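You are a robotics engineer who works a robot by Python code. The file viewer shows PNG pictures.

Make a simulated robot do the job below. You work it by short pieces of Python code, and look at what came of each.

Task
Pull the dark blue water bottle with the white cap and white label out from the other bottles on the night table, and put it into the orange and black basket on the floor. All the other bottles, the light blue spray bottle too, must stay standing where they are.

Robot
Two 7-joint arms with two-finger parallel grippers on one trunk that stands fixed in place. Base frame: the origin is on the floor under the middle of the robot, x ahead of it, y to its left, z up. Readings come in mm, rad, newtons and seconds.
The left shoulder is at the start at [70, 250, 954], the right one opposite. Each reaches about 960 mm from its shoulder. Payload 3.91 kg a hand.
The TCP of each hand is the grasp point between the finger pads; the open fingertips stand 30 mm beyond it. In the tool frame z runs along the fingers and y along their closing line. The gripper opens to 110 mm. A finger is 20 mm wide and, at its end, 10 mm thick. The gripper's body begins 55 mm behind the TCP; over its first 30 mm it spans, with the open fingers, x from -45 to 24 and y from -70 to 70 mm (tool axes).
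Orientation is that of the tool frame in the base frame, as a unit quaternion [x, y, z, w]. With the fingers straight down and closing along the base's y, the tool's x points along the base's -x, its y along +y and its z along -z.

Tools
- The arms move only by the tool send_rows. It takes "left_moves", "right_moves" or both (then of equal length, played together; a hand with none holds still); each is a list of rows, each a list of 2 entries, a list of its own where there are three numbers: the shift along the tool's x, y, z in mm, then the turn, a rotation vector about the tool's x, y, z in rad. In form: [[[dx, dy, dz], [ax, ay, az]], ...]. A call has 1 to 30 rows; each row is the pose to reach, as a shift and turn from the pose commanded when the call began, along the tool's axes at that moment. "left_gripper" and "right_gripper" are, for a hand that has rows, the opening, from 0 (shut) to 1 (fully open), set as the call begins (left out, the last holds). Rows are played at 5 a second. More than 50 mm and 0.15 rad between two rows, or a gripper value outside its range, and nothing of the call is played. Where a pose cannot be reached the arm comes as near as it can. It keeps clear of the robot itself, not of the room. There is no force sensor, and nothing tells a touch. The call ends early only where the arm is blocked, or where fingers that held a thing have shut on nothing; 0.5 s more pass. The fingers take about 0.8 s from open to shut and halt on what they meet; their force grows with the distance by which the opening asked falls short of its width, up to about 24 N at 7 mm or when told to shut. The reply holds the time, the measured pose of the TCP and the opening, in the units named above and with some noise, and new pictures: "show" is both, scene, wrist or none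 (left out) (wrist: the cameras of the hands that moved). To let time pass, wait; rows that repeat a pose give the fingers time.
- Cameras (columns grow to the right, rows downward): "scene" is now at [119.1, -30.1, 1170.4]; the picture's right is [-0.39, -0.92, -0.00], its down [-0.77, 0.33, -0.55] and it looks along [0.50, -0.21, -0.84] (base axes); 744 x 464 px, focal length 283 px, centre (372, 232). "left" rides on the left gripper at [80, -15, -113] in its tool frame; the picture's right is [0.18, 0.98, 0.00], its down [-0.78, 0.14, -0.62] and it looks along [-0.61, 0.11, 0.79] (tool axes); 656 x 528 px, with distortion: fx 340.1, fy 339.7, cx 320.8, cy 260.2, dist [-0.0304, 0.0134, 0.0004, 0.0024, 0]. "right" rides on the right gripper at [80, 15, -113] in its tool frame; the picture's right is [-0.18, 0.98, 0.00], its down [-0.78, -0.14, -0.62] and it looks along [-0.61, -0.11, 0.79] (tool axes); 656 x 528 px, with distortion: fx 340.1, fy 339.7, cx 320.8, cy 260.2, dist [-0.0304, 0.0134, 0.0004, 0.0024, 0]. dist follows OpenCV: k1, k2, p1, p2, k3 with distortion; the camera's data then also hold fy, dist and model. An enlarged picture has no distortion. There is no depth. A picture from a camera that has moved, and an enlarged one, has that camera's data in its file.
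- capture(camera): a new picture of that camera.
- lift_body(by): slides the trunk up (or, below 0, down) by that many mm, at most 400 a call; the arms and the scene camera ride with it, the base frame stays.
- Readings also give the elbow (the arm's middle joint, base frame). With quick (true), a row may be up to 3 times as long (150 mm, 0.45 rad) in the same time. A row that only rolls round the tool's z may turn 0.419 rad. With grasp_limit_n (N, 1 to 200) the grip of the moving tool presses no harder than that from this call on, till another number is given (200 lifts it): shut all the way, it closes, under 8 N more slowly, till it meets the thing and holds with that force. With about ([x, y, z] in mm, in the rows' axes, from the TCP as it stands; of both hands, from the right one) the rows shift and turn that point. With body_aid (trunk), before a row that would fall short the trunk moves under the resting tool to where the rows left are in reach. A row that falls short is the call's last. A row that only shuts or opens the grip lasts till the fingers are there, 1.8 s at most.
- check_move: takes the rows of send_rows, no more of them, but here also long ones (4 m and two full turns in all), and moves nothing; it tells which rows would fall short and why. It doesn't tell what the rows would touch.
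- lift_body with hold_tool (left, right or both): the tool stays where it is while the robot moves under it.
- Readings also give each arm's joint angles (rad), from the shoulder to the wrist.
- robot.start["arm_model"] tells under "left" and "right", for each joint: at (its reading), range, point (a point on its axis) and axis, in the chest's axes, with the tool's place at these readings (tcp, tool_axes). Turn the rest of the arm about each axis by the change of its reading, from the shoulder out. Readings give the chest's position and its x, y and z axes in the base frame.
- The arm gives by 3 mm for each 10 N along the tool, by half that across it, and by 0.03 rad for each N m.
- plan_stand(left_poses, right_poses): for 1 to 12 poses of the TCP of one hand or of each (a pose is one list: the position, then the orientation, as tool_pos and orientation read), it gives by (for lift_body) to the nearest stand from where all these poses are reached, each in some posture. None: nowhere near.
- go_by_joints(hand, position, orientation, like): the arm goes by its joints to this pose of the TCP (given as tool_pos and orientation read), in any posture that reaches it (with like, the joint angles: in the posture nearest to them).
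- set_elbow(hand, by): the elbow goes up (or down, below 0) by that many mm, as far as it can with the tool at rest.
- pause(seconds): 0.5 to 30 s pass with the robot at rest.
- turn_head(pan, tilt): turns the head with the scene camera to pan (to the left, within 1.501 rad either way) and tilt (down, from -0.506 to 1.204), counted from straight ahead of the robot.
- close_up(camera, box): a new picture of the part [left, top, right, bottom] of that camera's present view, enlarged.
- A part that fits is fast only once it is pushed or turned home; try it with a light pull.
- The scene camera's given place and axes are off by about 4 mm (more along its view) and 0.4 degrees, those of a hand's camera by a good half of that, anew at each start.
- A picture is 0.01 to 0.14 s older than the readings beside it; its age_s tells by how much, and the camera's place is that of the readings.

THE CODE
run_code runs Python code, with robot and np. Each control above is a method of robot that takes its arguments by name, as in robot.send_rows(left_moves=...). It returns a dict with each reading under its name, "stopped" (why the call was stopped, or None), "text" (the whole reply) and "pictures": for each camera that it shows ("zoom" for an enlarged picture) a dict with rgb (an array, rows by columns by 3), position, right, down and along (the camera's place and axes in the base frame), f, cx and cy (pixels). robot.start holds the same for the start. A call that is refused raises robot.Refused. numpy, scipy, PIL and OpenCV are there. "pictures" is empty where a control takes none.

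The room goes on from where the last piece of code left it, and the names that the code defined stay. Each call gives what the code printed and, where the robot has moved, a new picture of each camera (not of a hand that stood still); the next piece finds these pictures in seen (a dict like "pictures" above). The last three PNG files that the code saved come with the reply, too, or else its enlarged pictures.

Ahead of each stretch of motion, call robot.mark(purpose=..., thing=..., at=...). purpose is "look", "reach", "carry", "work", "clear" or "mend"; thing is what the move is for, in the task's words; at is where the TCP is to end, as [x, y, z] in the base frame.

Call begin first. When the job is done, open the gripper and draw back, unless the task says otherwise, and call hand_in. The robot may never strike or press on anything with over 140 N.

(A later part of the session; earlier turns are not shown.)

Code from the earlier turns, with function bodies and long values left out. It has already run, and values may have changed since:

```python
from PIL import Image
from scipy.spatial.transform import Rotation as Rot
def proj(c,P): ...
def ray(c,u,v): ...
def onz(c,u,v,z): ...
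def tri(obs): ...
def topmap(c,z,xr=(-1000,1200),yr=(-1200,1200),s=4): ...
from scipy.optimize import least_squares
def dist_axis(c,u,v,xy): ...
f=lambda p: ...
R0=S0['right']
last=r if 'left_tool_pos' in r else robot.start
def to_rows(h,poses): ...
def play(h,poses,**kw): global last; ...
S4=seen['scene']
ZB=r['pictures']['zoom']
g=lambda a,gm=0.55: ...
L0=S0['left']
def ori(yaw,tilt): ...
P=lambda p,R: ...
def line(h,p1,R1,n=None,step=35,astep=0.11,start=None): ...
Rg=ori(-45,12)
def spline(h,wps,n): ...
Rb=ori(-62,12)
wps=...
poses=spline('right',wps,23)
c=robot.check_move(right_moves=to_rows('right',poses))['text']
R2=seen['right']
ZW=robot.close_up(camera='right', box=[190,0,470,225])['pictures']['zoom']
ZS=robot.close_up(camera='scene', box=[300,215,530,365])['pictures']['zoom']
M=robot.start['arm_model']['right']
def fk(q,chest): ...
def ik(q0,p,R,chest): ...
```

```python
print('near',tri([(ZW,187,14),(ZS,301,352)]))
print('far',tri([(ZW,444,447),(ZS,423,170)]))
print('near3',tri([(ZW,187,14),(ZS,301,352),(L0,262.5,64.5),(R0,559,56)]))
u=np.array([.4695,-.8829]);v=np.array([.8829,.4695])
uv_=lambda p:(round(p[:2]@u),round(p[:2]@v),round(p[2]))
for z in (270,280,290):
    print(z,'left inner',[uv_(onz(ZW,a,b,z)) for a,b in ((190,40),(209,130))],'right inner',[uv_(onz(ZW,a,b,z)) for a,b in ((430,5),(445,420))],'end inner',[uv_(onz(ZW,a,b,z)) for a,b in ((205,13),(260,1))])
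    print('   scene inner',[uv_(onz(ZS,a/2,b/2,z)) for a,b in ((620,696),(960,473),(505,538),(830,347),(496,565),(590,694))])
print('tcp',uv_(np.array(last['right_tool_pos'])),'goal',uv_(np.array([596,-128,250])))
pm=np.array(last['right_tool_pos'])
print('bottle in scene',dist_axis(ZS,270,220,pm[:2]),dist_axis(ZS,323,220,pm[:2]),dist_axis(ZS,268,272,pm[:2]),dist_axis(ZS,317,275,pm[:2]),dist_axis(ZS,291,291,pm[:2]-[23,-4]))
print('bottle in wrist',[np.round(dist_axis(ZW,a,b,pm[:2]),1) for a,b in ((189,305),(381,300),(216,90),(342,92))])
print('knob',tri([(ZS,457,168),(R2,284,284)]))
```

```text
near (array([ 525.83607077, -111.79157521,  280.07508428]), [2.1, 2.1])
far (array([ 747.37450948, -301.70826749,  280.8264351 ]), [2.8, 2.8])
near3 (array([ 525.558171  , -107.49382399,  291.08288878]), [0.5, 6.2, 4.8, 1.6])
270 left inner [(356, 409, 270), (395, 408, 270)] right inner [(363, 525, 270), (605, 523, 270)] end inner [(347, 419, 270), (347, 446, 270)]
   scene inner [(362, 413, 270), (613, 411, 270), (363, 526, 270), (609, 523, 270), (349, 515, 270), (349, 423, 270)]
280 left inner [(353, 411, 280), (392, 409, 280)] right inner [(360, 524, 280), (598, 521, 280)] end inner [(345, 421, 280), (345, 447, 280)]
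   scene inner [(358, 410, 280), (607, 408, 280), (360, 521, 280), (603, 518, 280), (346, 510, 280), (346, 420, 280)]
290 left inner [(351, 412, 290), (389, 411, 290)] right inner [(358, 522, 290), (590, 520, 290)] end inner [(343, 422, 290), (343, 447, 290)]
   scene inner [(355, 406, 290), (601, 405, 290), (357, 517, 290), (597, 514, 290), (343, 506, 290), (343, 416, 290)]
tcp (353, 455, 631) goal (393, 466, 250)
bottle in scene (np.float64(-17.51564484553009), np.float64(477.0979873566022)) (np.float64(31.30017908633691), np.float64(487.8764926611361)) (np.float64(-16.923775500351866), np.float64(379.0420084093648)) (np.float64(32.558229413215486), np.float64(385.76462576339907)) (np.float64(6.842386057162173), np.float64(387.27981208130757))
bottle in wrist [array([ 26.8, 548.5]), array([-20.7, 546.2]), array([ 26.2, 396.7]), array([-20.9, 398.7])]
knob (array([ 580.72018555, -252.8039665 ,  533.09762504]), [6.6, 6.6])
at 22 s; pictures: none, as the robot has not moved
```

```python
B=np.array([595,-127.])
poses=[(np.array(p,float),Rb) for p in ([573,-104,621],[583,-115,603],[592,-124,578])]+[(np.r_[B,z],Rb) for z in (548,516,484,452,420,388,356,326,300,280,267)]
c=robot.check_move(right_moves=to_rows('right',poses))['text']; print(c)
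if c.startswith('every row'):
    robot.mark(purpose='carry', thing='dark blue water bottle into the orange and black basket', at=[595,-127,249])
    r=play('right',poses)
    ZW=robot.close_up(camera='right', box=[130,0,500,298])['pictures']['zoom']
    Image.fromarray(g(ZW['rgb'],0.45)).save('z1.png')
    ZS=robot.close_up(camera='scene', box=[300,215,530,365])['pictures']['zoom']
    Image.fromarray(g(ZS['rgb'],0.7)).save('z2.png')
```

```text
every row is in reach
None
t: 25.7
left_tool_pos: [348.1, 171.8, 953.3]
left_orientation: [-0.003, 0.838, -0.001, -0.546]
left_gripper_width: 109.9
left_joint angles: [1.438, 0.716, -1.19, 1.965, 2.829, -1.993, 1.738]
left_elbow: [383.4, 497.6, 922.4]
right_tool_pos: [594.9, -129.9, 267.6]
right_orientation: [0.512, 0.852, -0.055, 0.091]
right_gripper_width: 29.4
right_joint angles: [0.934, 0.14, -1.948, 0.796, 1.094, -0.918, 2.114]
right_elbow: [384.4, -286.0, 710.4]
right joints allow a turn about the tool's z of: [0.873, -5.061]
trunk travel left (down, up): [-389.0, 551.0]
chest position: [4.1, -0.0, 953.5]
chest axes: [[1.0, 0.0, -0.0043], [0.0, 1.0, -0.0006], [0.0043, 0.0006, 1.0]]
head pan, tilt: [-0.099, 0.82]
at 26 s; pictures: scene, right, z1.png, z2.png
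```

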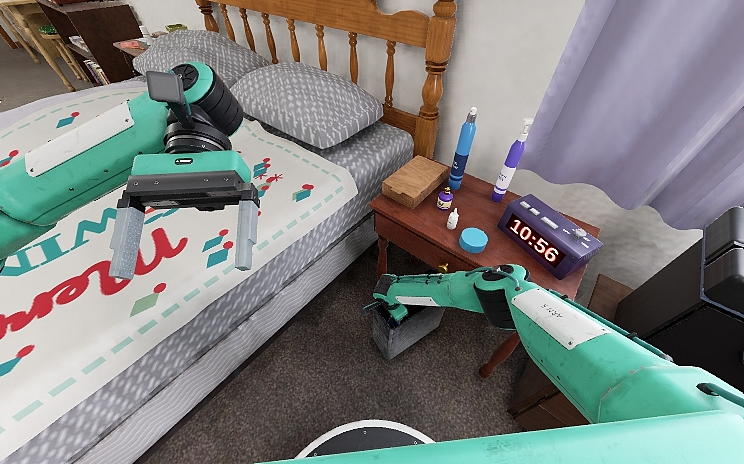

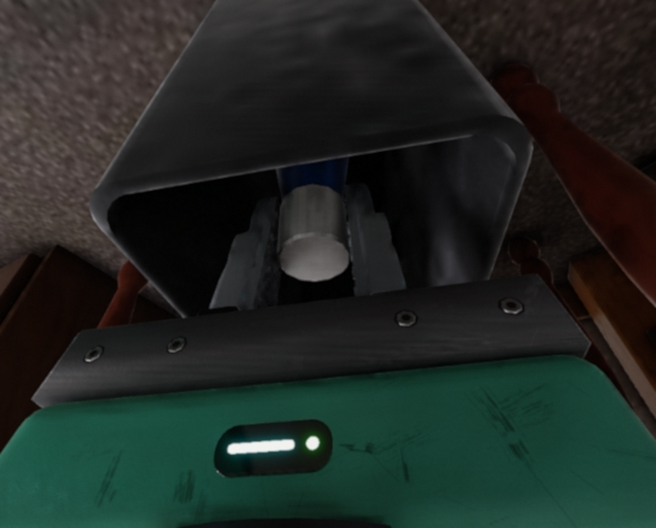

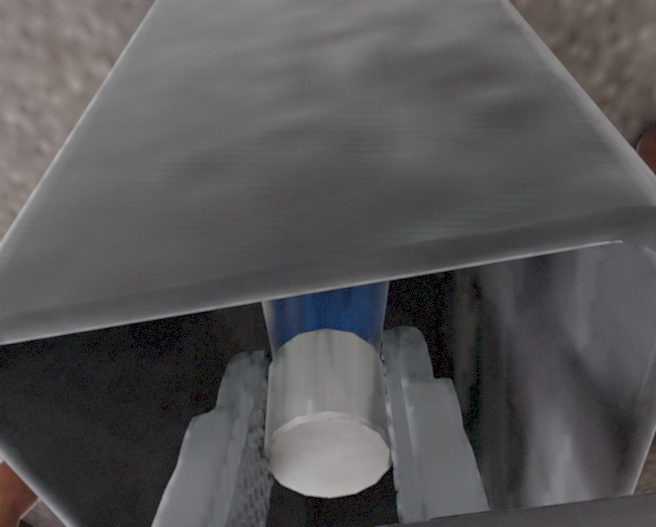

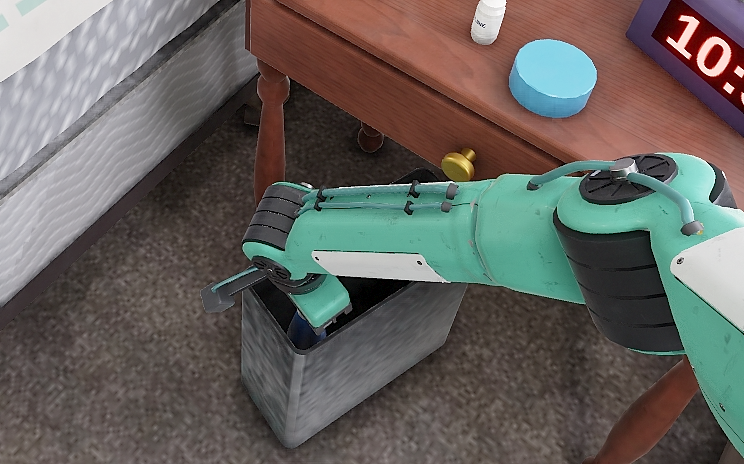

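```python
ZWa=robot.close_up(camera='right', box=[240,170,390,291])['pictures']['zoom']
r=play('right',[(np.r_[B,z],Rb) for z in (260,254,250,248)])
ZWb=robot.close_up(camera='right', box=[240,170,390,291])['pictures']['zoom']
Image.fromarray(g(np.hstack([ZWa['rgb'],ZWb['rgb']]),0.5)).save('z1.png')
```

```text
None
t: 26.8
left_tool_pos: [348.2, 172.0, 953.2]
left_orientation: [-0.003, 0.838, -0.001, -0.546]
left_gripper_width: 109.9
left_joint angles: [1.438, 0.716, -1.19, 1.965, 2.829, -1.993, 1.738]
left_elbow: [383.4, 497.6, 922.4]
right_tool_pos: [596.1, -128.3, 248.4]
right_orientation: [0.512, 0.852, -0.055, 0.091]
right_gripper_width: 29.4
right_joint angles: [0.89, 0.091, -1.93, 0.681, 1.107, -0.885, 2.056]
right_elbow: [375.6, -267.3, 698.1]
right joints allow a turn about the tool's z of: [1.047, -5.061]
trunk travel left (down, up): [-389.0, 551.0]
chest position: [4.1, 0.2, 953.4]
chest axes: [[1.0, 0.0, -0.0043], [0.0, 1.0, -0.0007], [0.0043, 0.0007, 1.0]]
head pan, tilt: [-0.099, 0.82]
at 27 s; pictures: scene, right, z1.png
```

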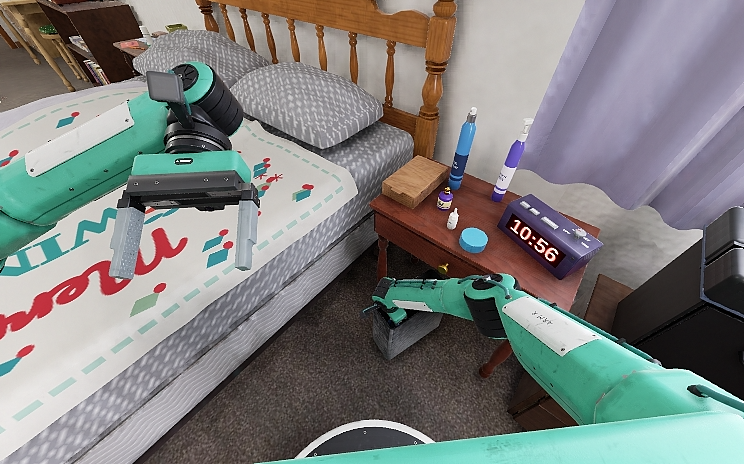

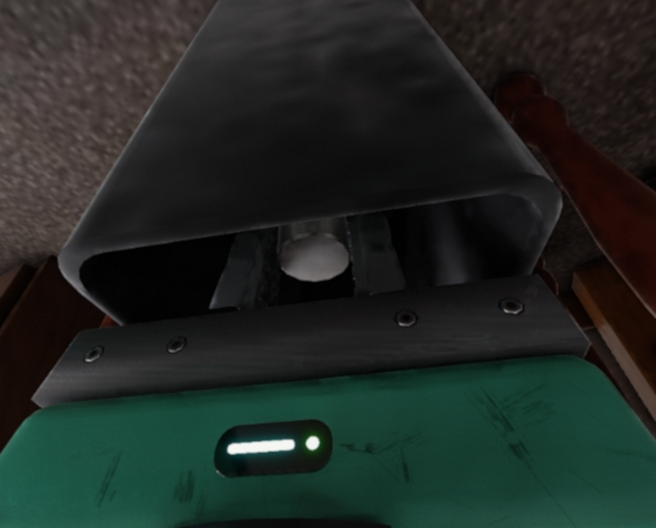

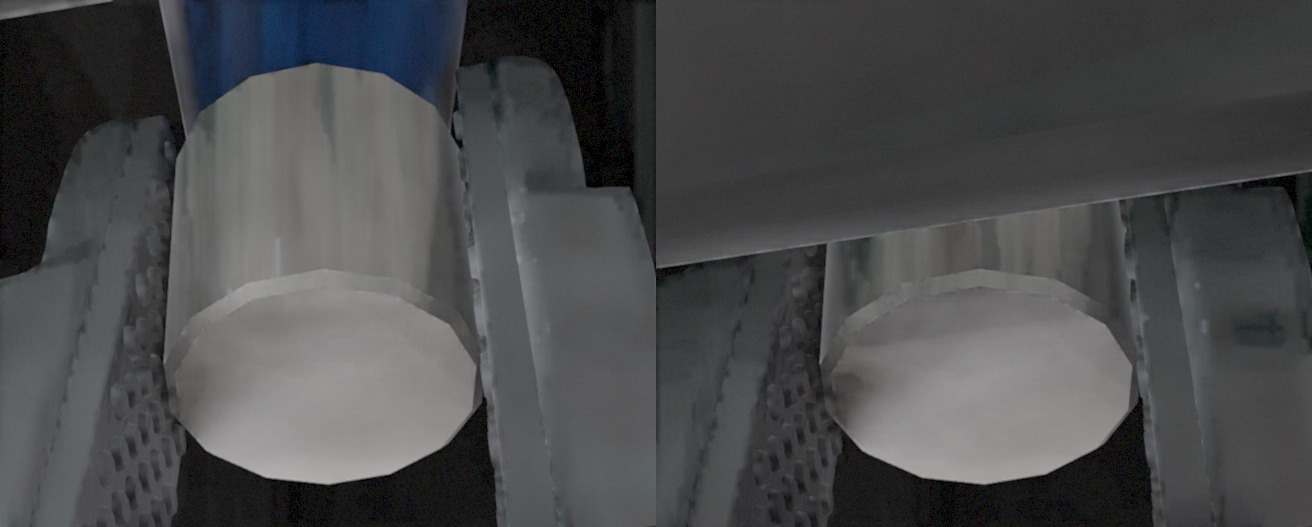

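```python
r=play('right',[(np.r_[B,245],Rb)])
robot.mark(purpose='clear', thing='dark blue water bottle', at=[595,-127,245])
r=play('right',[(np.r_[B,245],Rb)],right_gripper=0.46)
```

```text
None
t: 27.4
left_tool_pos: [347.7, 172.1, 953.3]
left_orientation: [-0.002, 0.838, -0.001, -0.546]
left_gripper_width: 109.9
left_joint angles: [1.438, 0.716, -1.19, 1.963, 2.827, -1.993, 1.738]
left_elbow: [383.4, 497.6, 922.4]
right_tool_pos: [596.6, -127.8, 249.8]
right_orientation: [0.511, 0.853, -0.057, 0.092]
right_gripper_width: 29.4
right_joint angles: [0.887, 0.082, -1.927, 0.66, 1.112, -0.888, 2.044]
right_elbow: [378.2, -262.2, 697.3]
right joints allow a turn about the tool's z of: [1.047, -5.061]
trunk travel left (down, up): [-389.0, 551.0]
chest position: [4.6, 0.1, 953.4]
chest axes: [[1.0, -0.0001, -0.0036], [0.0001, 1.0, -0.0009], [0.0036, 0.0009, 1.0]]
head pan, tilt: [-0.099, 0.82]
None
t: 27.9
left_tool_pos: [348.1, 172.1, 953.2]
left_orientation: [-0.003, 0.838, -0.001, -0.546]
left_gripper_width: 109.9
left_joint angles: [1.438, 0.716, -1.19, 1.963, 2.829, -1.993, 1.738]
left_elbow: [383.4, 497.6, 922.4]
right_tool_pos: [596.6, -127.9, 246.4]
right_orientation: [0.512, 0.853, -0.055, 0.089]
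right_gripper_width: 50.6
right_joint angles: [0.883, 0.084, -1.923, 0.658, 1.115, -0.88, 2.037]
right_elbow: [374.6, -266.1, 693.3]
right joints allow a turn about the tool's z of: [1.047, -5.061]
trunk travel left (down, up): [-389.0, 551.0]
chest position: [5.1, -0.1, 953.2]
chest axes: [[1.0, 0.0001, -0.004], [-0.0001, 1.0, -0.0008], [0.004, 0.0008, 1.0]]
head pan, tilt: [-0.099, 0.82]
at 28 s; pictures: scene, right
```

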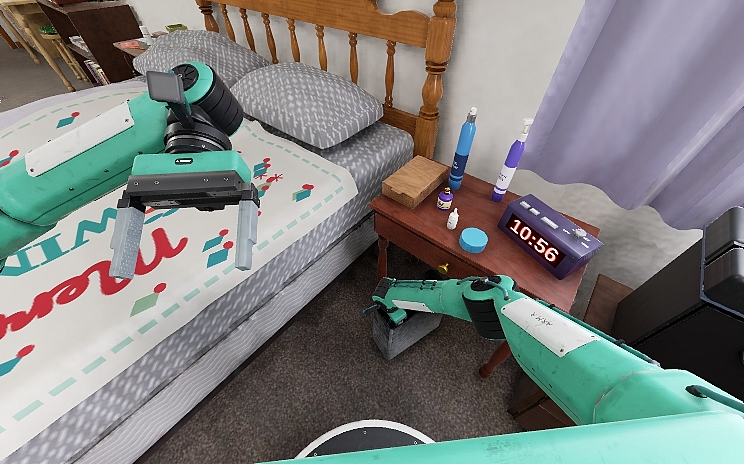

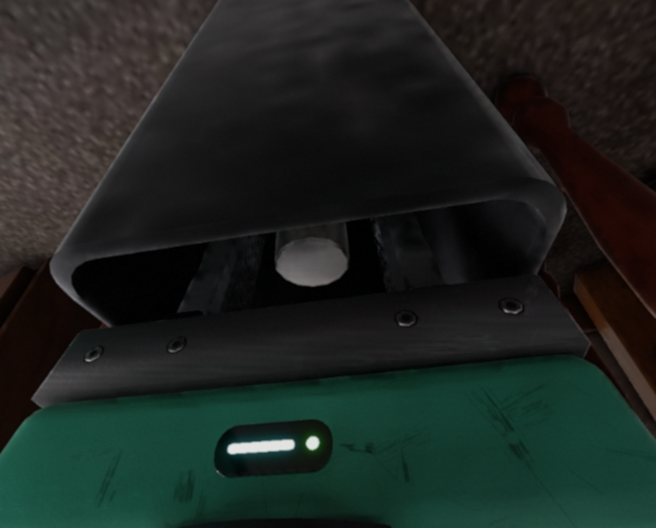

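```python
poses=[(np.array(p,float),Rb) for p in ([595,-127,258],[595,-127,282],[594,-125,314],[590,-118,348],[583,-106,382],[575,-92,416],[567,-80,450],[560,-70,480],[556,-64,500])]
robot.mark(purpose='clear', thing='orange and black basket', at=[556,-64,500])
r=play('right',poses)
ZW=robot.close_up(camera='right', box=[170,0,500,266])['pictures']['zoom']
Image.fromarray(g(ZW['rgb'],0.55)).save('z1.png')
ZS=robot.close_up(camera='scene', box=[340,255,520,370])['pictures']['zoom']
Image.fromarray(g(np.hstack([ZB['rgb'],ZS['rgb']]),0.7)).save('z2.png')
S5=robot.capture(camera='scene')['pictures']['scene']
Image.fromarray(np.hstack([S4['rgb'][90:300,360:660],S5['rgb'][90:300,360:660]])).resize((1500,525),Image.LANCZOS).save('z3.png')
```

```text
None
t: 30.3
left_tool_pos: [348.1, 171.9, 953.2]
left_orientation: [-0.003, 0.838, -0.001, -0.546]
left_gripper_width: 109.9
left_joint angles: [1.45, 0.719, -1.204, 1.965, 2.831, -1.991, 1.728]
left_elbow: [383.0, 497.5, 921.2]
right_tool_pos: [558.1, -62.5, 501.0]
right_orientation: [0.512, 0.853, -0.053, 0.09]
right_gripper_width: 50.6
right_joint angles: [1.283, 0.311, -1.885, 1.543, 1.138, -1.332, 2.463]
right_elbow: [437.3, -354.8, 834.6]
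right joints allow a turn about the tool's z of: [1.396, -5.585]
trunk travel left (down, up): [-389.0, 551.0]
chest position: [5.1, -0.2, 953.1]
chest axes: [[1.0, 0.0, -0.0041], [0.0, 1.0, -0.0006], [0.0041, 0.0006, 1.0]]
head pan, tilt: [-0.099, 0.82]
at 30 s; pictures: scene, right, z1.png, z2.png, z3.png
```

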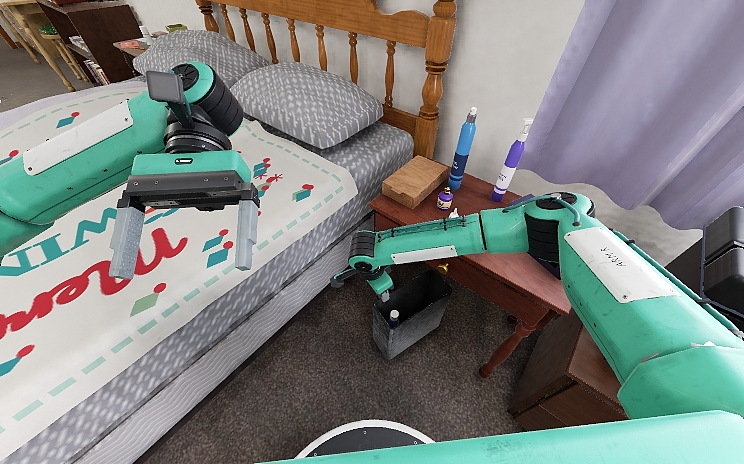

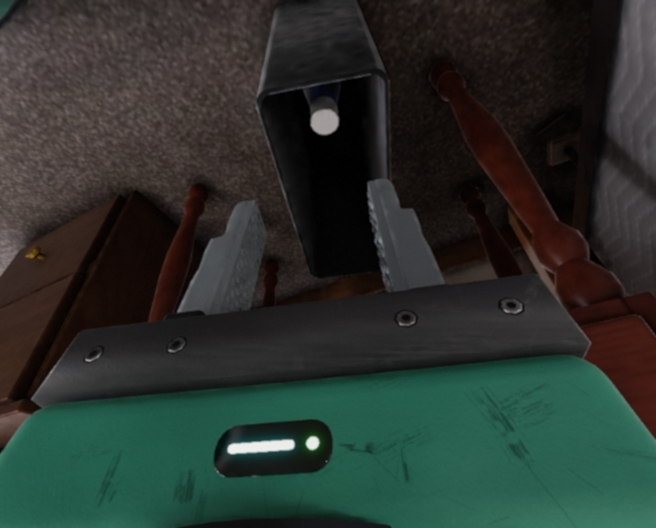

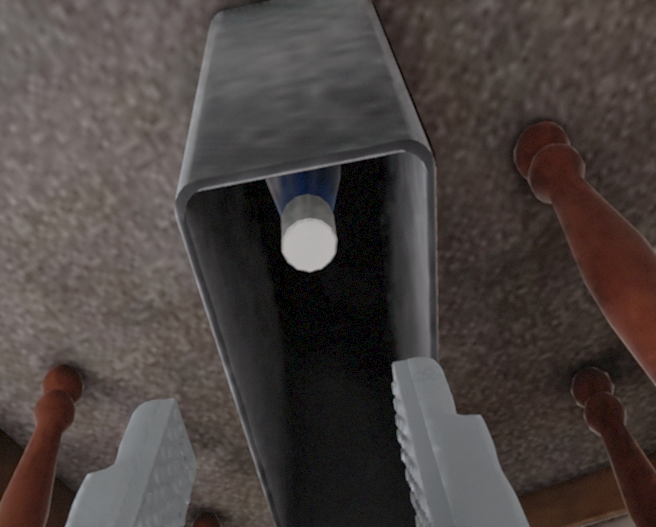

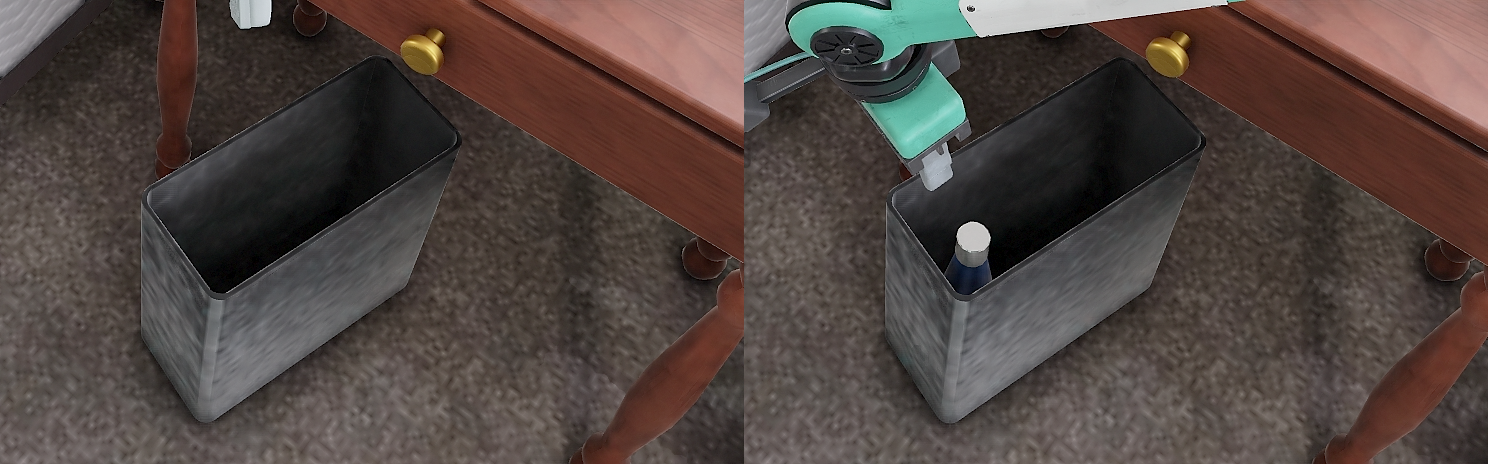

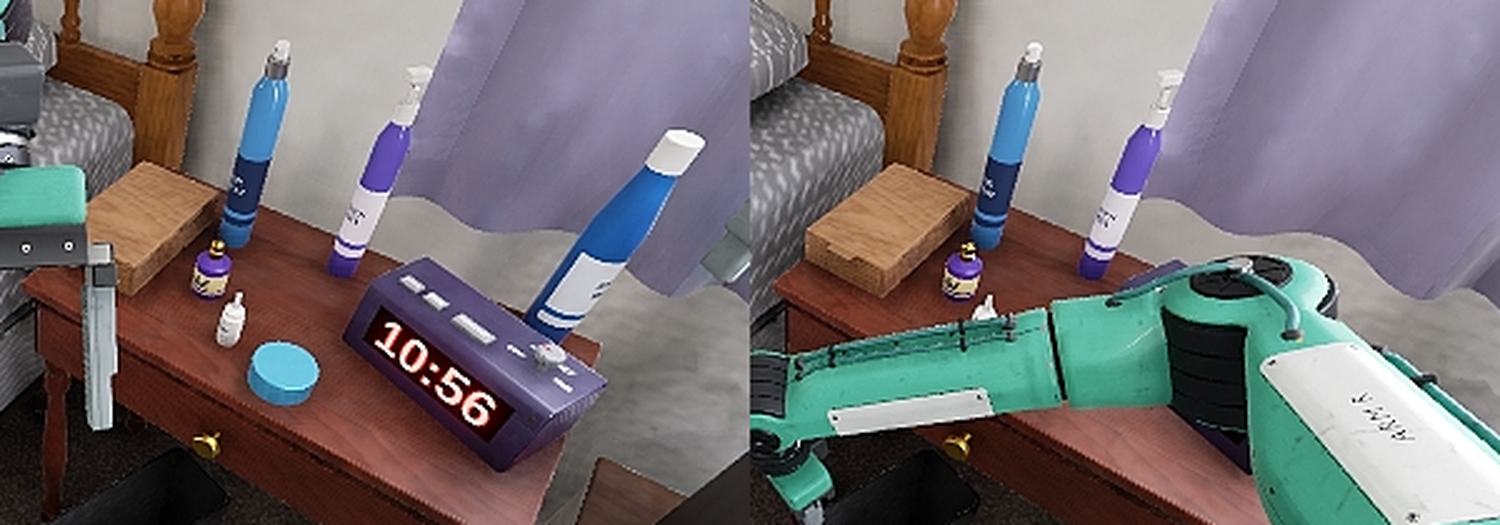

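Request:
hand_in()

```text
Handed in.
```

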